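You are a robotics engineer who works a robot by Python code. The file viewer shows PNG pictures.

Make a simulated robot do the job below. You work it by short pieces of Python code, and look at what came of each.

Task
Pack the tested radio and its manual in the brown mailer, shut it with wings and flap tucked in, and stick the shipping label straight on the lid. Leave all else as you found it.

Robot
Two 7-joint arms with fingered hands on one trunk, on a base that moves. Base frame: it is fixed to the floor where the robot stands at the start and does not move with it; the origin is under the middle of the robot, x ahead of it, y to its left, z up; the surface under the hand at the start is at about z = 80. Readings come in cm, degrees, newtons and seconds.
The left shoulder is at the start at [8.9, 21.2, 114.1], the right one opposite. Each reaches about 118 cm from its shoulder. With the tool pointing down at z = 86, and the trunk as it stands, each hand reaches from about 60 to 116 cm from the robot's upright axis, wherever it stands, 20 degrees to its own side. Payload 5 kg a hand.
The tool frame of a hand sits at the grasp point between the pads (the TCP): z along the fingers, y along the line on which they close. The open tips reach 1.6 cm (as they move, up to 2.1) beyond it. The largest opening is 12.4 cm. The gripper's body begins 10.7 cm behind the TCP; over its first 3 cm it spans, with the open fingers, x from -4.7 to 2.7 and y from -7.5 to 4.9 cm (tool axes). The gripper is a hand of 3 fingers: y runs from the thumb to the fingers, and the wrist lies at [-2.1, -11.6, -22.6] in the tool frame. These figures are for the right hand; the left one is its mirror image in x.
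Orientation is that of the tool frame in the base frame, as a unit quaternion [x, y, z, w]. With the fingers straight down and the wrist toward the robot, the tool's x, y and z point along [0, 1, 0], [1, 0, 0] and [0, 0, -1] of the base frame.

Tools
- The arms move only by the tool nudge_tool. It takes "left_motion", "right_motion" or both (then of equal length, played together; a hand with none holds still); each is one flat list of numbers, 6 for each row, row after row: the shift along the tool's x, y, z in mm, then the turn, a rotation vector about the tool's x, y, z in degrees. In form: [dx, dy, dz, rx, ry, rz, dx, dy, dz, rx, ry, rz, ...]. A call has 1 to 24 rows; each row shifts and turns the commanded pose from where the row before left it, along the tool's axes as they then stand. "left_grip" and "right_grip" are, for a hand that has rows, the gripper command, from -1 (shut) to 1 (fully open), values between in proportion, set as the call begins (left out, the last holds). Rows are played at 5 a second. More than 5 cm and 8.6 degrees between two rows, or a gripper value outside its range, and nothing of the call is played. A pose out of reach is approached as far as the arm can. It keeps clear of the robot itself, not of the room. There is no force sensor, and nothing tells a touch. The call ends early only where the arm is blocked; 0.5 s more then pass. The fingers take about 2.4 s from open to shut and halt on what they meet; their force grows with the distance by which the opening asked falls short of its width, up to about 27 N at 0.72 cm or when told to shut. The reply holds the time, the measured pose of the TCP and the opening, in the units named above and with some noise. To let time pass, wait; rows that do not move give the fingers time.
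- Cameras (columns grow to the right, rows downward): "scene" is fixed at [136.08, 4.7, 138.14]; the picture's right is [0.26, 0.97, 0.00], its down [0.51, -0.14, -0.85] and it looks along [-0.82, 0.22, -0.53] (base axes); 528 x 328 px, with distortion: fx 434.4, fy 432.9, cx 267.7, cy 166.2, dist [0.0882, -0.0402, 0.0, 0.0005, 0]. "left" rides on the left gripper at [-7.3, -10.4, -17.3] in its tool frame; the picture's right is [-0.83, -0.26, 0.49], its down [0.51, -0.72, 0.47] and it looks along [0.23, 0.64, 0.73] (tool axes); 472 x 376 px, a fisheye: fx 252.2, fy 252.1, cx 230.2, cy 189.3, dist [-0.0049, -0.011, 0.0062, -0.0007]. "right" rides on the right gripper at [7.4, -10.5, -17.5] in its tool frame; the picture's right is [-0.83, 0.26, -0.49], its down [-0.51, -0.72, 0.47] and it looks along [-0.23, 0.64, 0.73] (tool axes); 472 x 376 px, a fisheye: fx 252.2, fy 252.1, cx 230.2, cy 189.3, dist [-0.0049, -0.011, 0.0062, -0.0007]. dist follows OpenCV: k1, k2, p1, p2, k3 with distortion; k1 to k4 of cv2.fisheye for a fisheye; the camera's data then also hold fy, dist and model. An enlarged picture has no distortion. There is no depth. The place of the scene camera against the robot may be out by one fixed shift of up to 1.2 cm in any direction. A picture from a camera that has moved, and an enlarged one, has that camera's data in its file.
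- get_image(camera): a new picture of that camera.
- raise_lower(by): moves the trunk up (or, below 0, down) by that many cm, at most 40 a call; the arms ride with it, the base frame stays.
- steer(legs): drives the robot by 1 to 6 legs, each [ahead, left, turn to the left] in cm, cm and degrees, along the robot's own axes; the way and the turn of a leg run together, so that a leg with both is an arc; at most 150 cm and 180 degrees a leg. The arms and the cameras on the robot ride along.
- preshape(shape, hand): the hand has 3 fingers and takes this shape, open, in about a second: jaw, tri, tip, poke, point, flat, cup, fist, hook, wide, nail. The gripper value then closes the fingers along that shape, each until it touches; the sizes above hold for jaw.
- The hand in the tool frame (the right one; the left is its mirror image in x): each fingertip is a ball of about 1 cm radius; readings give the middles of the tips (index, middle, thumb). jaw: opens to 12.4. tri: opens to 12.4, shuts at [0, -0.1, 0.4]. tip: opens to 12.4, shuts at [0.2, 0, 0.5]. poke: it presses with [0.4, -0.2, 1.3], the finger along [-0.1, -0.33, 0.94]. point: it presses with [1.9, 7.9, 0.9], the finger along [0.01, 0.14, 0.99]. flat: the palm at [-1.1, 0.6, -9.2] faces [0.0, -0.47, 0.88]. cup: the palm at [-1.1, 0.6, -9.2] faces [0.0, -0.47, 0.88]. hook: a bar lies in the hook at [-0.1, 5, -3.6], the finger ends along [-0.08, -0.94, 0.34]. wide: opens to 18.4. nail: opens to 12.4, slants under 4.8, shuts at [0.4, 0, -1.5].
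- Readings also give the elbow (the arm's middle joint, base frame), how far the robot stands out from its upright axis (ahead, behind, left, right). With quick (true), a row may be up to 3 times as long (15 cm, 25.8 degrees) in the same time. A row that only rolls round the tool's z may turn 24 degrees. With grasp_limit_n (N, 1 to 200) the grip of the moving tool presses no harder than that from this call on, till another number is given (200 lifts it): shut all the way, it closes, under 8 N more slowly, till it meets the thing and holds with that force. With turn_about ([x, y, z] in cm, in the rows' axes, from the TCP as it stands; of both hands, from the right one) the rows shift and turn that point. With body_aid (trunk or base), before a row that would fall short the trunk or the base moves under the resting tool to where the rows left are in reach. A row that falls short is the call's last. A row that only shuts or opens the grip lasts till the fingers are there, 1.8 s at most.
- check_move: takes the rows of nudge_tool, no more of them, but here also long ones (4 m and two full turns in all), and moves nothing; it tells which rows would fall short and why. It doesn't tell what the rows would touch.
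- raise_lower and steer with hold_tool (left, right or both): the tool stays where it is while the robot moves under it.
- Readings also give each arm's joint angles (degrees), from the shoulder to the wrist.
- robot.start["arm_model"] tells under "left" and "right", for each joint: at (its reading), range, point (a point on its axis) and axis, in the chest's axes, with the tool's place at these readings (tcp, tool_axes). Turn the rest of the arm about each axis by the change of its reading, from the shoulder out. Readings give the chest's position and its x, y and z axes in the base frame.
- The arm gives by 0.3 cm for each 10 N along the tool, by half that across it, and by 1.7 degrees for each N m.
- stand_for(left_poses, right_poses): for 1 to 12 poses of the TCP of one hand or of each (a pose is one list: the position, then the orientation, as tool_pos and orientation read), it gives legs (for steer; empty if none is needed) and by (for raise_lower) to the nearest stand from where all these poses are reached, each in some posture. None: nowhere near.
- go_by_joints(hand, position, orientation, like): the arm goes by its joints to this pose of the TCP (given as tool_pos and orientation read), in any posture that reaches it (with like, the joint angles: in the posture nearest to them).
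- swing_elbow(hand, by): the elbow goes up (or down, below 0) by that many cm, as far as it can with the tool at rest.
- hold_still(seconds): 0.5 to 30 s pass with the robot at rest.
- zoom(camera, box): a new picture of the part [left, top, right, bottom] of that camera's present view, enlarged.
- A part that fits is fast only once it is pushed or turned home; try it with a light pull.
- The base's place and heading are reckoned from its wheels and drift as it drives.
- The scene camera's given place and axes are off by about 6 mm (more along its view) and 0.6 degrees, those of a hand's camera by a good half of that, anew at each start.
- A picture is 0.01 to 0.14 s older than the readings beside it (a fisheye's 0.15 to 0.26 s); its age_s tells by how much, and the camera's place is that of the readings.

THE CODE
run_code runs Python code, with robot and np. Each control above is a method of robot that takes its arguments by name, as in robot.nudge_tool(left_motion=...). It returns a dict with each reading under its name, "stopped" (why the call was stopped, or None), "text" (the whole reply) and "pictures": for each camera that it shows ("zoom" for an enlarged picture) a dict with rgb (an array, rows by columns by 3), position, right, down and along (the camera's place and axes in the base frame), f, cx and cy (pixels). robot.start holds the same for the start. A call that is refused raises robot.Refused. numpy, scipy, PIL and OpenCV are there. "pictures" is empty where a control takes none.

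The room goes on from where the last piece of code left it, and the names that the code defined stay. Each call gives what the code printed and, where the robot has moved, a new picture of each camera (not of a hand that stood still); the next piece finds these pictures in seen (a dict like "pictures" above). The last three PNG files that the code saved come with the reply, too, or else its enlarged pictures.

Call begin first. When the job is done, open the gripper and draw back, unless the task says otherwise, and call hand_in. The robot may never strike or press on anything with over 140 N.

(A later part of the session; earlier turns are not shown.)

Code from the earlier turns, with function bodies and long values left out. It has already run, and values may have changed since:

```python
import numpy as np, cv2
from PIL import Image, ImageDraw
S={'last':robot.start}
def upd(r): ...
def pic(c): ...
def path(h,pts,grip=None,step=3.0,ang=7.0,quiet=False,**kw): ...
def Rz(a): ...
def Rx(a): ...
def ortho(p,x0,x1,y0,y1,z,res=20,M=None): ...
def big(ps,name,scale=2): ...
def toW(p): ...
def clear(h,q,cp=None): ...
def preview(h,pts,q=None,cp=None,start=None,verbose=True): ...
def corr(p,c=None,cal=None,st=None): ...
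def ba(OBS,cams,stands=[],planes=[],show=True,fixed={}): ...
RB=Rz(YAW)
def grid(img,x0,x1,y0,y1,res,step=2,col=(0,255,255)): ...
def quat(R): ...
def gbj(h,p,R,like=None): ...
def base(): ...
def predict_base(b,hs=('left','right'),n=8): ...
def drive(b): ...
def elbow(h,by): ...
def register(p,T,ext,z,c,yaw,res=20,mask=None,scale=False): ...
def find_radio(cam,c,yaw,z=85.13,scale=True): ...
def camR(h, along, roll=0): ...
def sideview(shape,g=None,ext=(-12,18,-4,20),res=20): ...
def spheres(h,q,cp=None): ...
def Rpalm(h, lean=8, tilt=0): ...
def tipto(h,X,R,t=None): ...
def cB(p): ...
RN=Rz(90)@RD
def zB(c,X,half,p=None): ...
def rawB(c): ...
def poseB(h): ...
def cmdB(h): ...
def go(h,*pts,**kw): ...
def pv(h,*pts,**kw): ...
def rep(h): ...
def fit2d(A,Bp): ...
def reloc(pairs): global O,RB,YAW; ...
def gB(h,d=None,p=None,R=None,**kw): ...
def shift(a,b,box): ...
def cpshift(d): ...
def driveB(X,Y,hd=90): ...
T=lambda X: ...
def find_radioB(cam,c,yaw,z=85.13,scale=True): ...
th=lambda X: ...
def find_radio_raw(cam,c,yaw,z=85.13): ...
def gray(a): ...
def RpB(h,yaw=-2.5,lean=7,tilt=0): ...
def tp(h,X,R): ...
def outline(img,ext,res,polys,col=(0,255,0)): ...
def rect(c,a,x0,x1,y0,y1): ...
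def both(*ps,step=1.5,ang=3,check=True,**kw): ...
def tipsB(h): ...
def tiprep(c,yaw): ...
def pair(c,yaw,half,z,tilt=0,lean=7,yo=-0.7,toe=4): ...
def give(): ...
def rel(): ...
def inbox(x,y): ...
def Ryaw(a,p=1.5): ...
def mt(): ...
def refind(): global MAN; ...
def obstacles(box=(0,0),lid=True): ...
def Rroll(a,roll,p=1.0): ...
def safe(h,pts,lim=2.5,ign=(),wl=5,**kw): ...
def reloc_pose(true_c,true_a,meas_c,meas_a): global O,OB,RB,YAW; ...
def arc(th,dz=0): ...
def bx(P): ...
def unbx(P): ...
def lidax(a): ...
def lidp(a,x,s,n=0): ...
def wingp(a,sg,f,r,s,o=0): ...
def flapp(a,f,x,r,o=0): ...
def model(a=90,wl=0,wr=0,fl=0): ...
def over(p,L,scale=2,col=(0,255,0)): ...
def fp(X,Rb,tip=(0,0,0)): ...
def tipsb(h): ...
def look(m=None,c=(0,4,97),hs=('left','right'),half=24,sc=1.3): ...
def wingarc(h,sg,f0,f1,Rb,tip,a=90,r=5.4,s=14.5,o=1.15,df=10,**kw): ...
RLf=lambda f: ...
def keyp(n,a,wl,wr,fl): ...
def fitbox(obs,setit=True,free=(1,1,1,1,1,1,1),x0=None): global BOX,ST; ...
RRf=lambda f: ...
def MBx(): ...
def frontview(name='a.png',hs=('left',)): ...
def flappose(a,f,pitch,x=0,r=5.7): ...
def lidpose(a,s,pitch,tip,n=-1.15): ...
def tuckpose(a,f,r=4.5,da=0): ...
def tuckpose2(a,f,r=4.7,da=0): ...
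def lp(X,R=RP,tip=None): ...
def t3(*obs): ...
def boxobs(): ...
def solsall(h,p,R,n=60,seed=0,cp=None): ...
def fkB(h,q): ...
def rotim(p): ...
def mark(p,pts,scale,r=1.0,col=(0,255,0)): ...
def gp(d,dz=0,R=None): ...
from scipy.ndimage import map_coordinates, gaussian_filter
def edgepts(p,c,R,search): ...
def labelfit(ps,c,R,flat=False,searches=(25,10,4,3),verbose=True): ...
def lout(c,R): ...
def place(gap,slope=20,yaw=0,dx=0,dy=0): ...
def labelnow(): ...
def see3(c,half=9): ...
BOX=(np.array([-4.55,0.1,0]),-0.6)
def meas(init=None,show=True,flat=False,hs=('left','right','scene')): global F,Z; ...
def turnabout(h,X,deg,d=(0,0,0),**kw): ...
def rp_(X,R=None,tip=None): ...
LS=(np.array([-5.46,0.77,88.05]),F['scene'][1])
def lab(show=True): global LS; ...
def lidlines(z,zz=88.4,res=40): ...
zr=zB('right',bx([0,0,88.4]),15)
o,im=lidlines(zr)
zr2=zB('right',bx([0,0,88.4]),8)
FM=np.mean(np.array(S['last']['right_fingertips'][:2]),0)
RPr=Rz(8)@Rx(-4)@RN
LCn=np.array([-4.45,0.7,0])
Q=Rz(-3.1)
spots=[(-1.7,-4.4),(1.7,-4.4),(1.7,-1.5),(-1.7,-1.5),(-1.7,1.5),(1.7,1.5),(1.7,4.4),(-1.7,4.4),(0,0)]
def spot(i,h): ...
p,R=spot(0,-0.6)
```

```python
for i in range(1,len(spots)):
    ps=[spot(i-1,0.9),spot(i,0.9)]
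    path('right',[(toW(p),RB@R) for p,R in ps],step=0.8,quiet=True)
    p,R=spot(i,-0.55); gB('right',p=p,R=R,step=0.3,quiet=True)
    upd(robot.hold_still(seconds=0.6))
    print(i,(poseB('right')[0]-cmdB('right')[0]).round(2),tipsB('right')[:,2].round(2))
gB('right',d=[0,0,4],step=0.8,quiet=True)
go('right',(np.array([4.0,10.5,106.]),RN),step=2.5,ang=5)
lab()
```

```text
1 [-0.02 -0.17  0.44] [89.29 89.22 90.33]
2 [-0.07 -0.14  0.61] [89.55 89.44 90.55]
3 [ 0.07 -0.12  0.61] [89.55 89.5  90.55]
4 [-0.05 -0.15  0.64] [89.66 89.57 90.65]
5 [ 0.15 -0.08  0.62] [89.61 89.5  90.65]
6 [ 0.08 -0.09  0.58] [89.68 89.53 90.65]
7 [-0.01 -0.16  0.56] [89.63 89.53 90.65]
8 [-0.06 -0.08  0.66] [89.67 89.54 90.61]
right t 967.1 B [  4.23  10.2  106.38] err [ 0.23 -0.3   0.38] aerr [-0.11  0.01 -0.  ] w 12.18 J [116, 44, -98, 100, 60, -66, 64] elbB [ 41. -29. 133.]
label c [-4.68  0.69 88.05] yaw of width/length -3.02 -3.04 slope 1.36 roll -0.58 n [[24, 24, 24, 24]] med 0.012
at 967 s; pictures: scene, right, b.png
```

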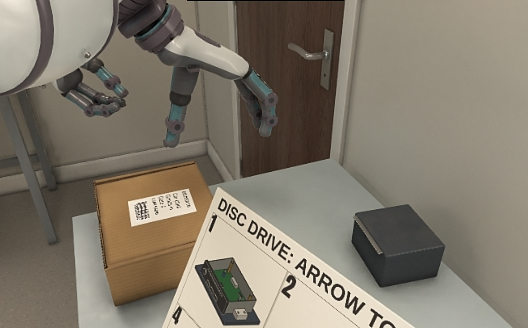

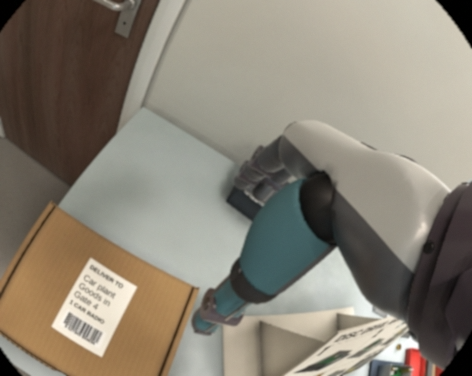

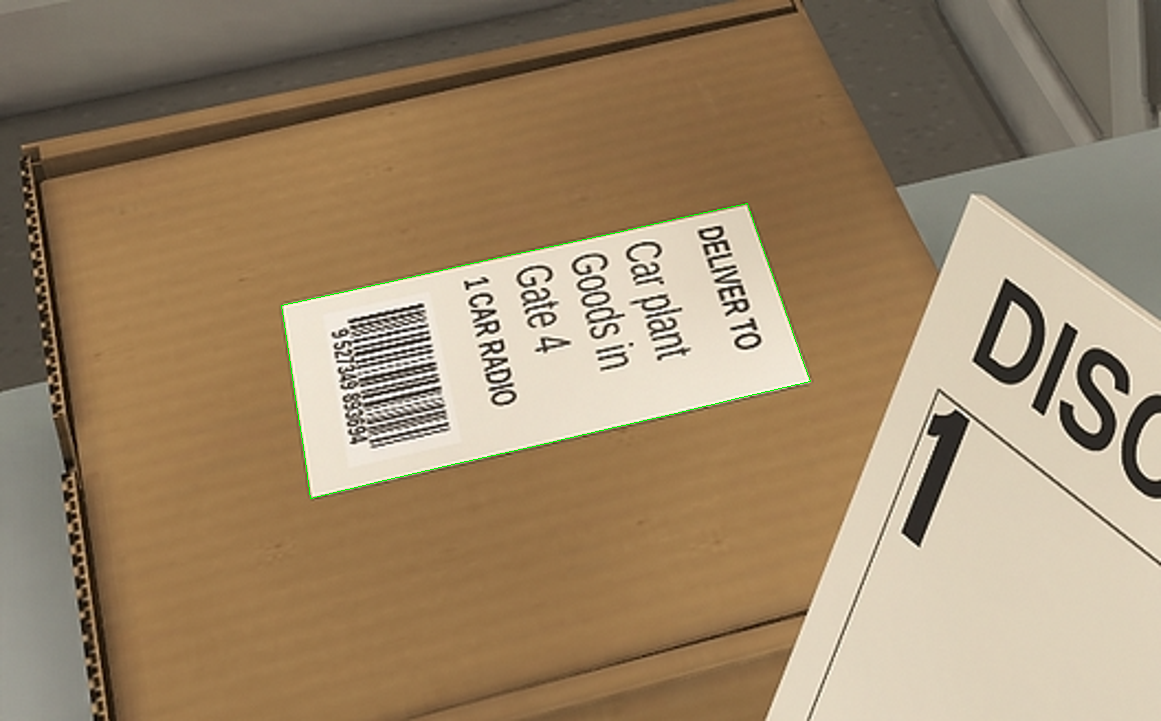

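```python
p,R=cmdB('left')
go('left',(np.array([-34,-14,112.]),Rz(15)@R),step=2.5,ang=4,grip=1.0,grasp_limit_n=200)
MO=np.array(S['last']['right_fingertips'][1]); RPs=Rz(35)@Rx(-16)@RN
pts=[rp_([-19.8,0.7,100],RPs),rp_([-19.8,0.7,86.9],RPs),rp_([-14.2,0.7,86.9],RPs)]
pv('right',*pts)
go('right',pts[0],step=2.5,ang=5)
go('right',pts[1],step=1.2,lim=1,ign=('table',)); print(tipsB('right'))
gB('right',d=[3.3,0,0],step=0.4)
z=zB('scene',bx([2,0,88]),17); big([z],'b.png',2); print(tipsB('right'))
labelfit([z],LS[0]+[2,0,0],LS[1],flat=True,searches=(30,20,10,4,3))
```

```text
left t 969.2 B [-34.06 -14.24 111.82] err [-0.06 -0.24 -0.18] aerr [ 0.08 -0.02 -0.11] w 12.35 J [111, 75, -87, 142, 73, -73, -131] elbB [-77. -49. 130.]
end q [ 106.   32. -104.  105.   67.  -60.   45.] elb [110. -17. 126.] maxerr 0.02 {'sign': (16.4, 'fore'), 'handle': (48.7, 'hand'), 'sill': (69.7, 'hand'), 'fixture': (44.2, 'elb'), 'box': (7.8, 'hand'), 'wall': (37.5, 'hand'), 'table': (15.8, 'hand')}
right t 972.1 B [-17.31  -5.87 102.81] err [-0.07 -0.1   0.35] aerr [-0.07 -0.06 -0.22] w 12.18 J [115, 28, -98, 106, 77, -68, 46] elbB [ 29. -22. 133.]
right t 974.7 B [-17.22  -6.09  89.64] err [ 0.01 -0.32  0.28] aerr [-0.09  0.03 -0.34] w 12.18 J [106, 26, -103, 102, 66, -61, 48] elbB [ 28. -22. 126.]
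[[-21.79  -1.07  87.29]
 [-19.75   0.39  87.17]
 [-13.29 -11.84  91.46]]
right t 976.9 B [-14.13  -5.81  89.78] err [-0.2  -0.04  0.42] aerr [-0.03  0.14  0.38] w 12.18 J [106, 30, -103, 104, 67, -60, 46] elbB [ 31. -23. 126.]
[[-18.77  -0.84  87.44]
 [-16.91   0.68  87.29]
 [-10.13 -11.51  91.58]]
label c [-3.42  0.69 88.05] yaw of width/length -3.00 -3.02 slope 1.36 roll -0.58 n [[1, 23, 24, 15]] med 0.013
at 977 s; pictures: scene, right, left, b.png
```

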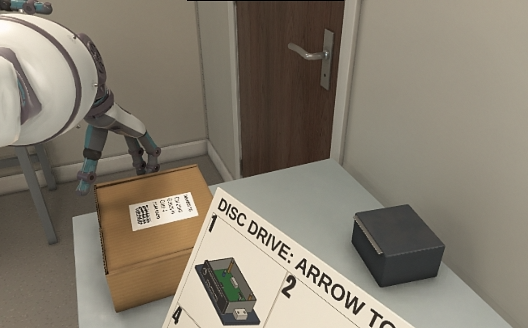

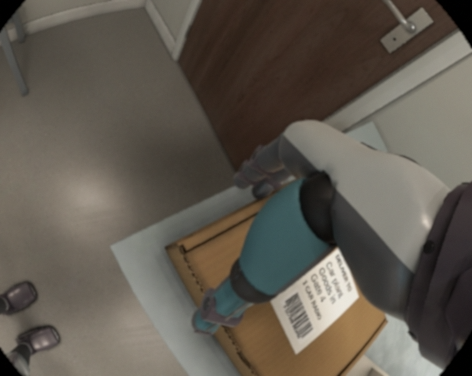

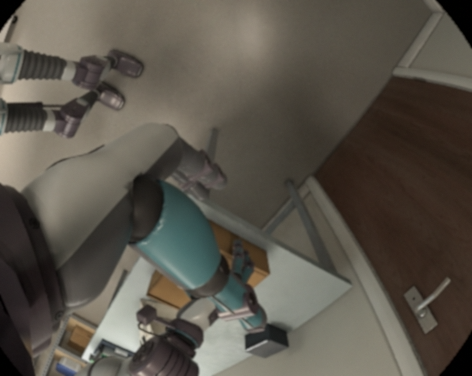

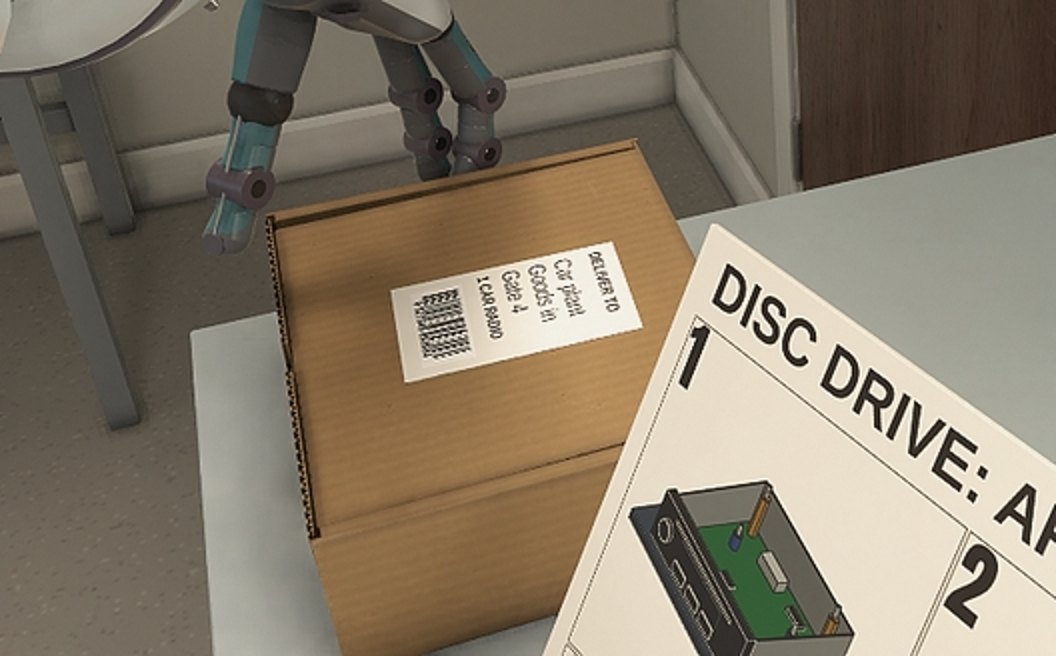

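```python
gB('right',d=[2.5,0,0],step=0.4)
gB('right',d=[-1.5,0,0],step=0.5,quiet=True)
gB('right',d=[0,0,12],step=2,quiet=True)
go('right',(np.array([8.0,10.5,108.]),RN),step=2.5,ang=5)
upd(robot.hold_still(seconds=15))
BOX=(np.array([-0.95,0.1,0]),-0.7)
zr=zB('right',bx([0,0,88.4]),17); print(zr['position'])
im=grid(ortho(zr,-17,15,-13,13,88.4,36),-17,15,-13,13,36); Image.fromarray(im).save('a.png')
zr2=zB('right',bx([0,0,88.4]),9); c,R=labelfit([zr2],np.array([-0.7,0.7,88.4]),Rz(-3)@Rx(1.2),flat=True,searches=(30,20,10,4,3))
zs=zB('scene',bx([0,0,86]),19); big([zs],'b.png',2.2)
s0=robot.start['pictures']['scene']['rgb']; big([s0,pic('scene')['rgb']],'c.png',1.75)
```

```text
right t 978.6 B [-11.46  -5.98  89.82] err [-0.02 -0.21  0.46] aerr [-0.03  0.13  0.28] w 12.18 J [106, 33, -104, 105, 67, -60, 44] elbB [ 33. -24. 126.]
right t 983.9 B [  8.12  10.14 108.26] err [ 0.12 -0.36  0.26] aerr [0.   0.   0.11] w 12.18 J [117, 47, -98, 100, 62, -65, 60] elbB [ 43. -31. 133.]
[  0.7   -0.32 125.85]
label c [-0.38  0.85 88.4 ] yaw of width/length -2.54 -2.54 slope 1.20 roll 0.00 n [[24, 24, 24, 24]] med 0.043
at 999 s; pictures: scene, right, a.png, b.png, c.png
```

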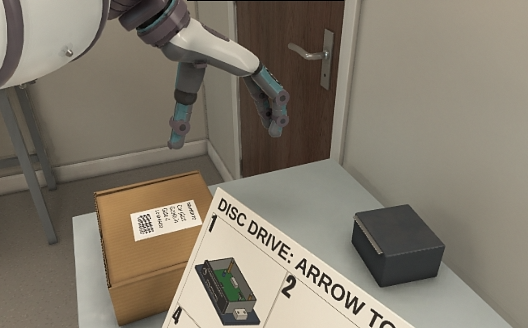

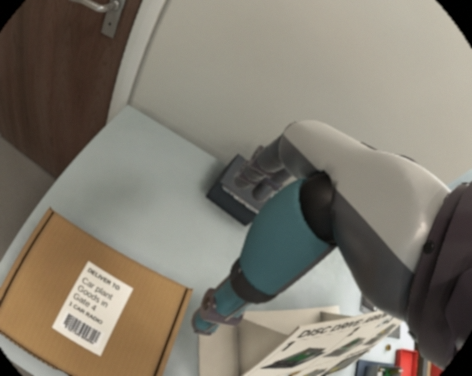

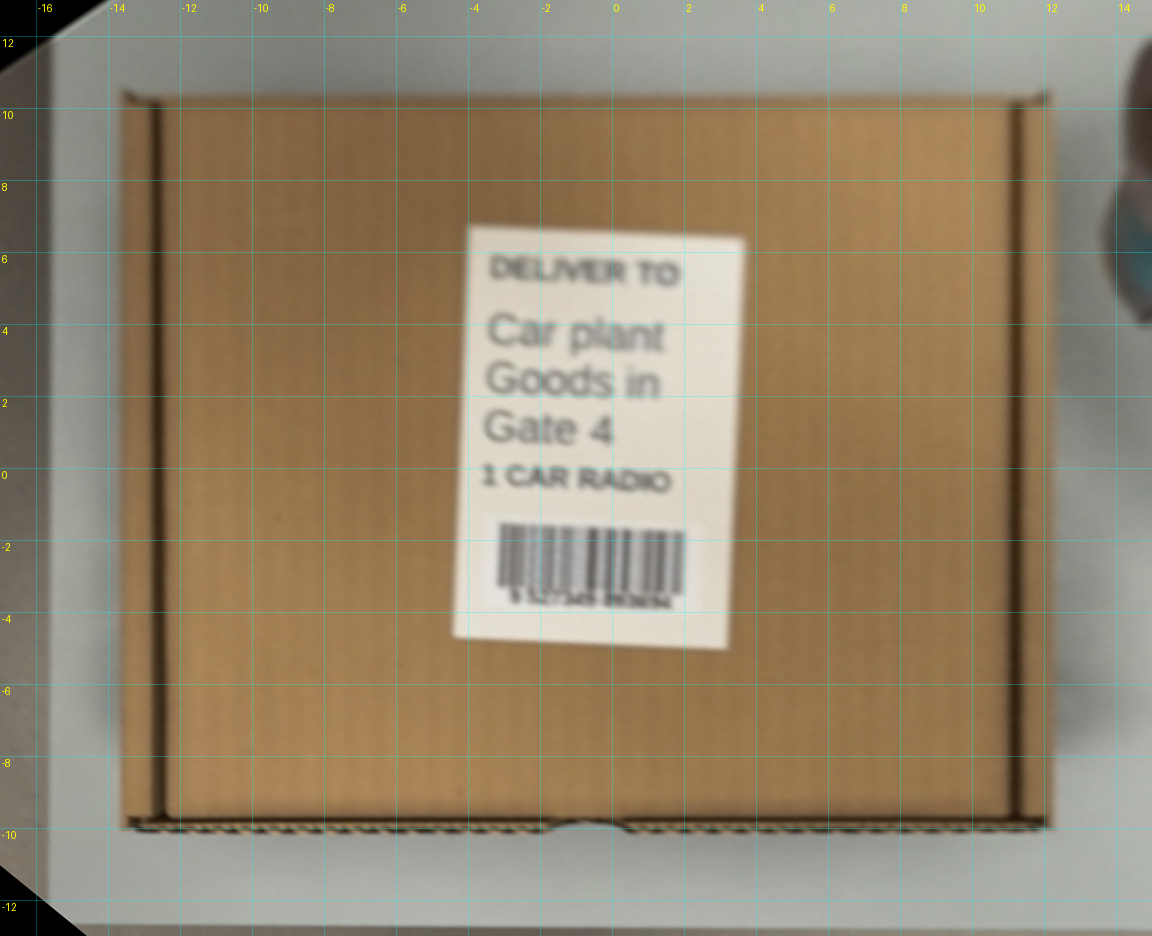

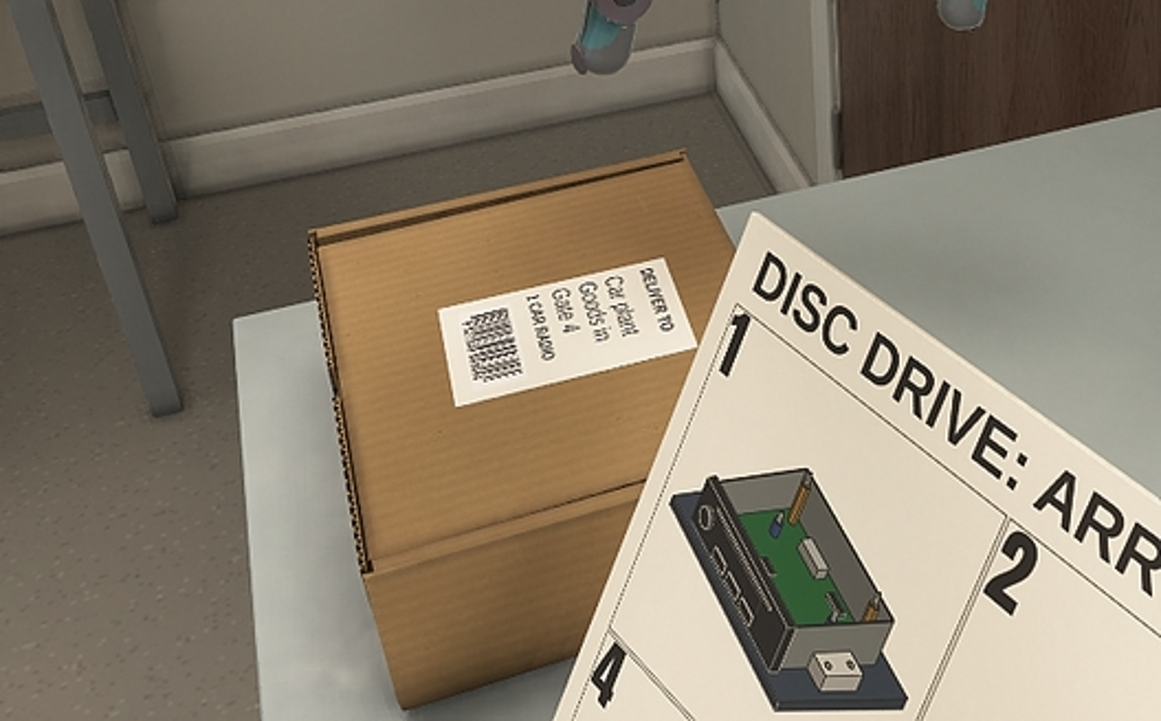

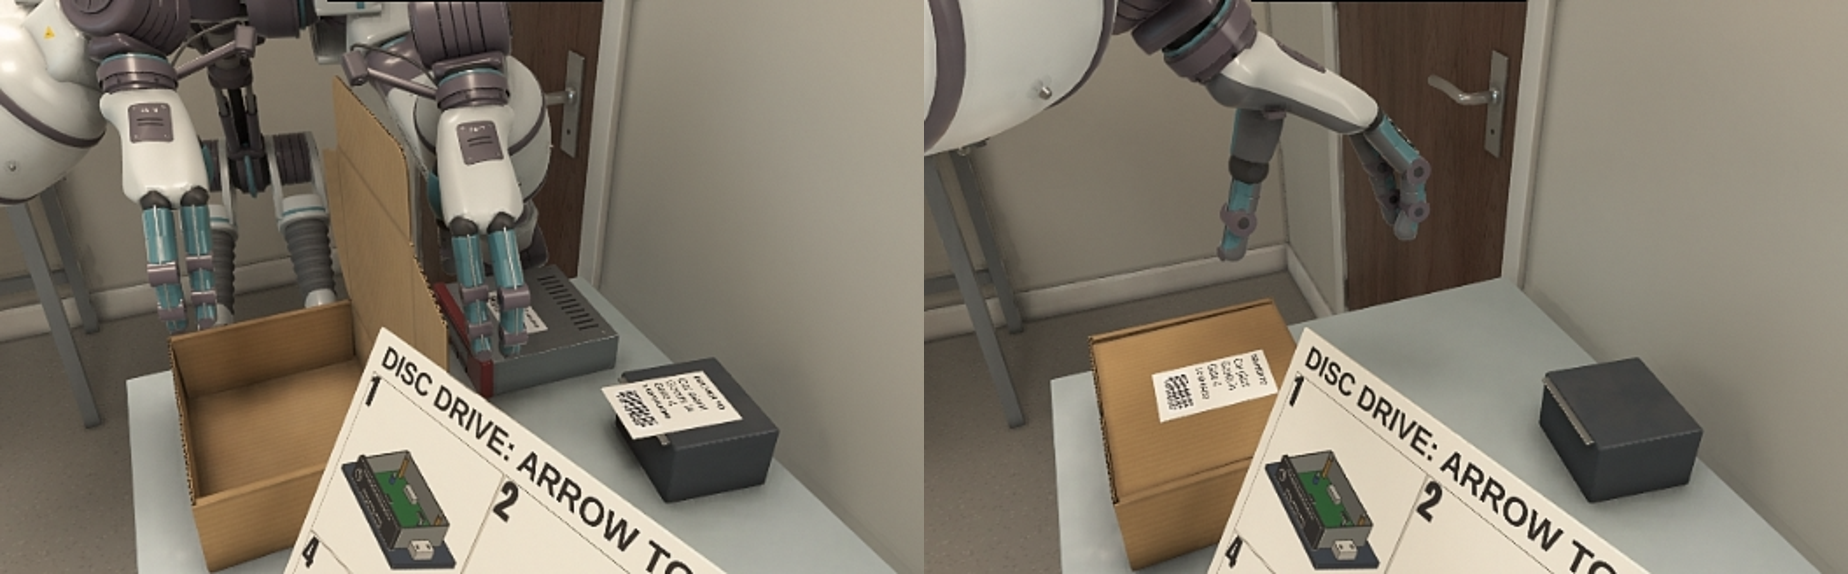

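```python
go('right',(np.array([10.0,-4,120.]),Rz(10)@Rx(8)@RN),(np.array([14.0,-14,122.]),Rz(12)@Rx(20)@RN),step=2.5,ang=5,grip=1.0)
upd(robot.hold_still(seconds=2)); rep('left')
zs=zB('scene',bx([0,0,86]),19); zr=zB('right',bx([0,0,86]),19); big([zs,zr],'a.png',1.7)
```

```text
right t 1002.0 B [ 13.94 -14.3  122.33] err [-0.06 -0.3   0.33] aerr [-0.09 -0.36 -0.07] w 12.18 J [125, 81, -89, 143, 57, -62, 59] elbB [ 57. -56. 133.]
left t 1004.0 B [-34.19 -14.28 111.61] err [-0.19 -0.28 -0.39] aerr [ 0.17  0.08 -0.32] w 12.18 J [111, 75, -87, 142, 73, -72, -131] elbB [-78. -49. 131.]
at 1004 s; pictures: scene, right, a.png
```

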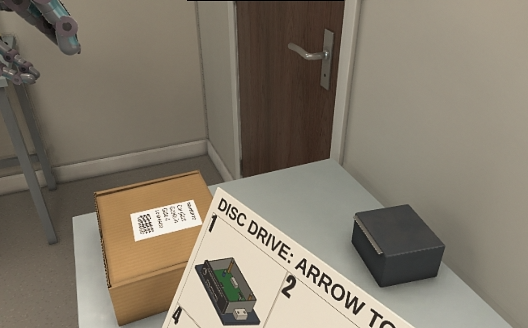

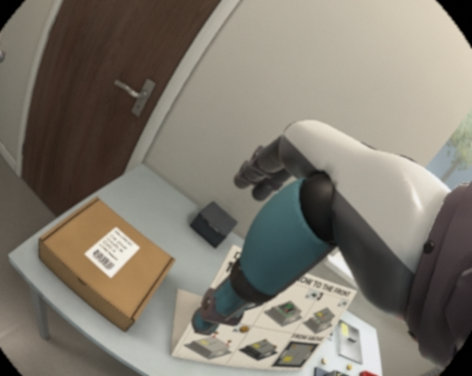

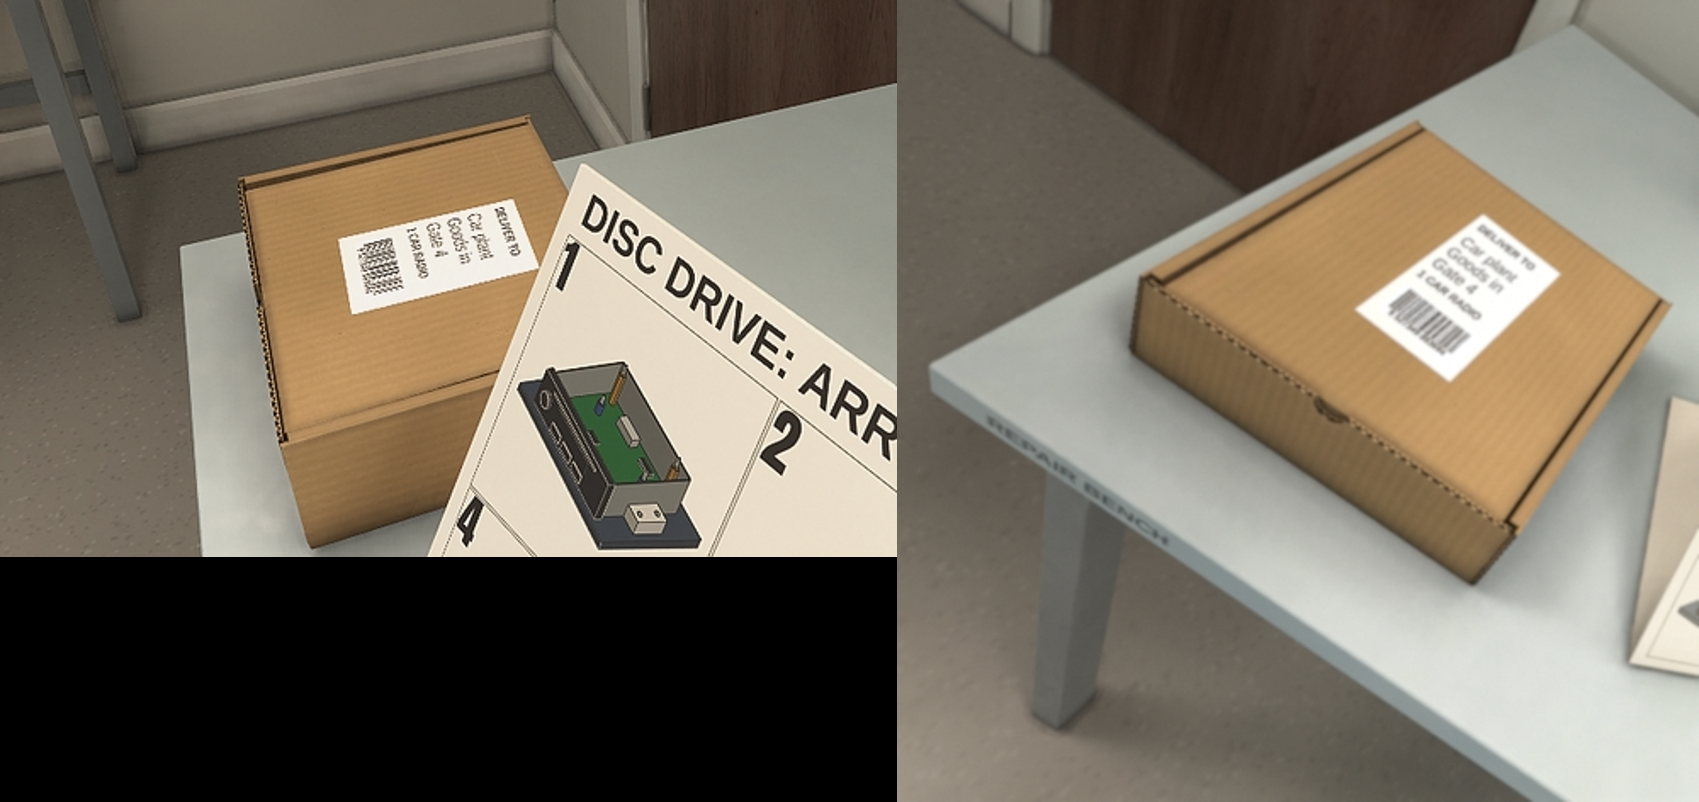

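Request:
hand_in()

```text
Handed in.
```

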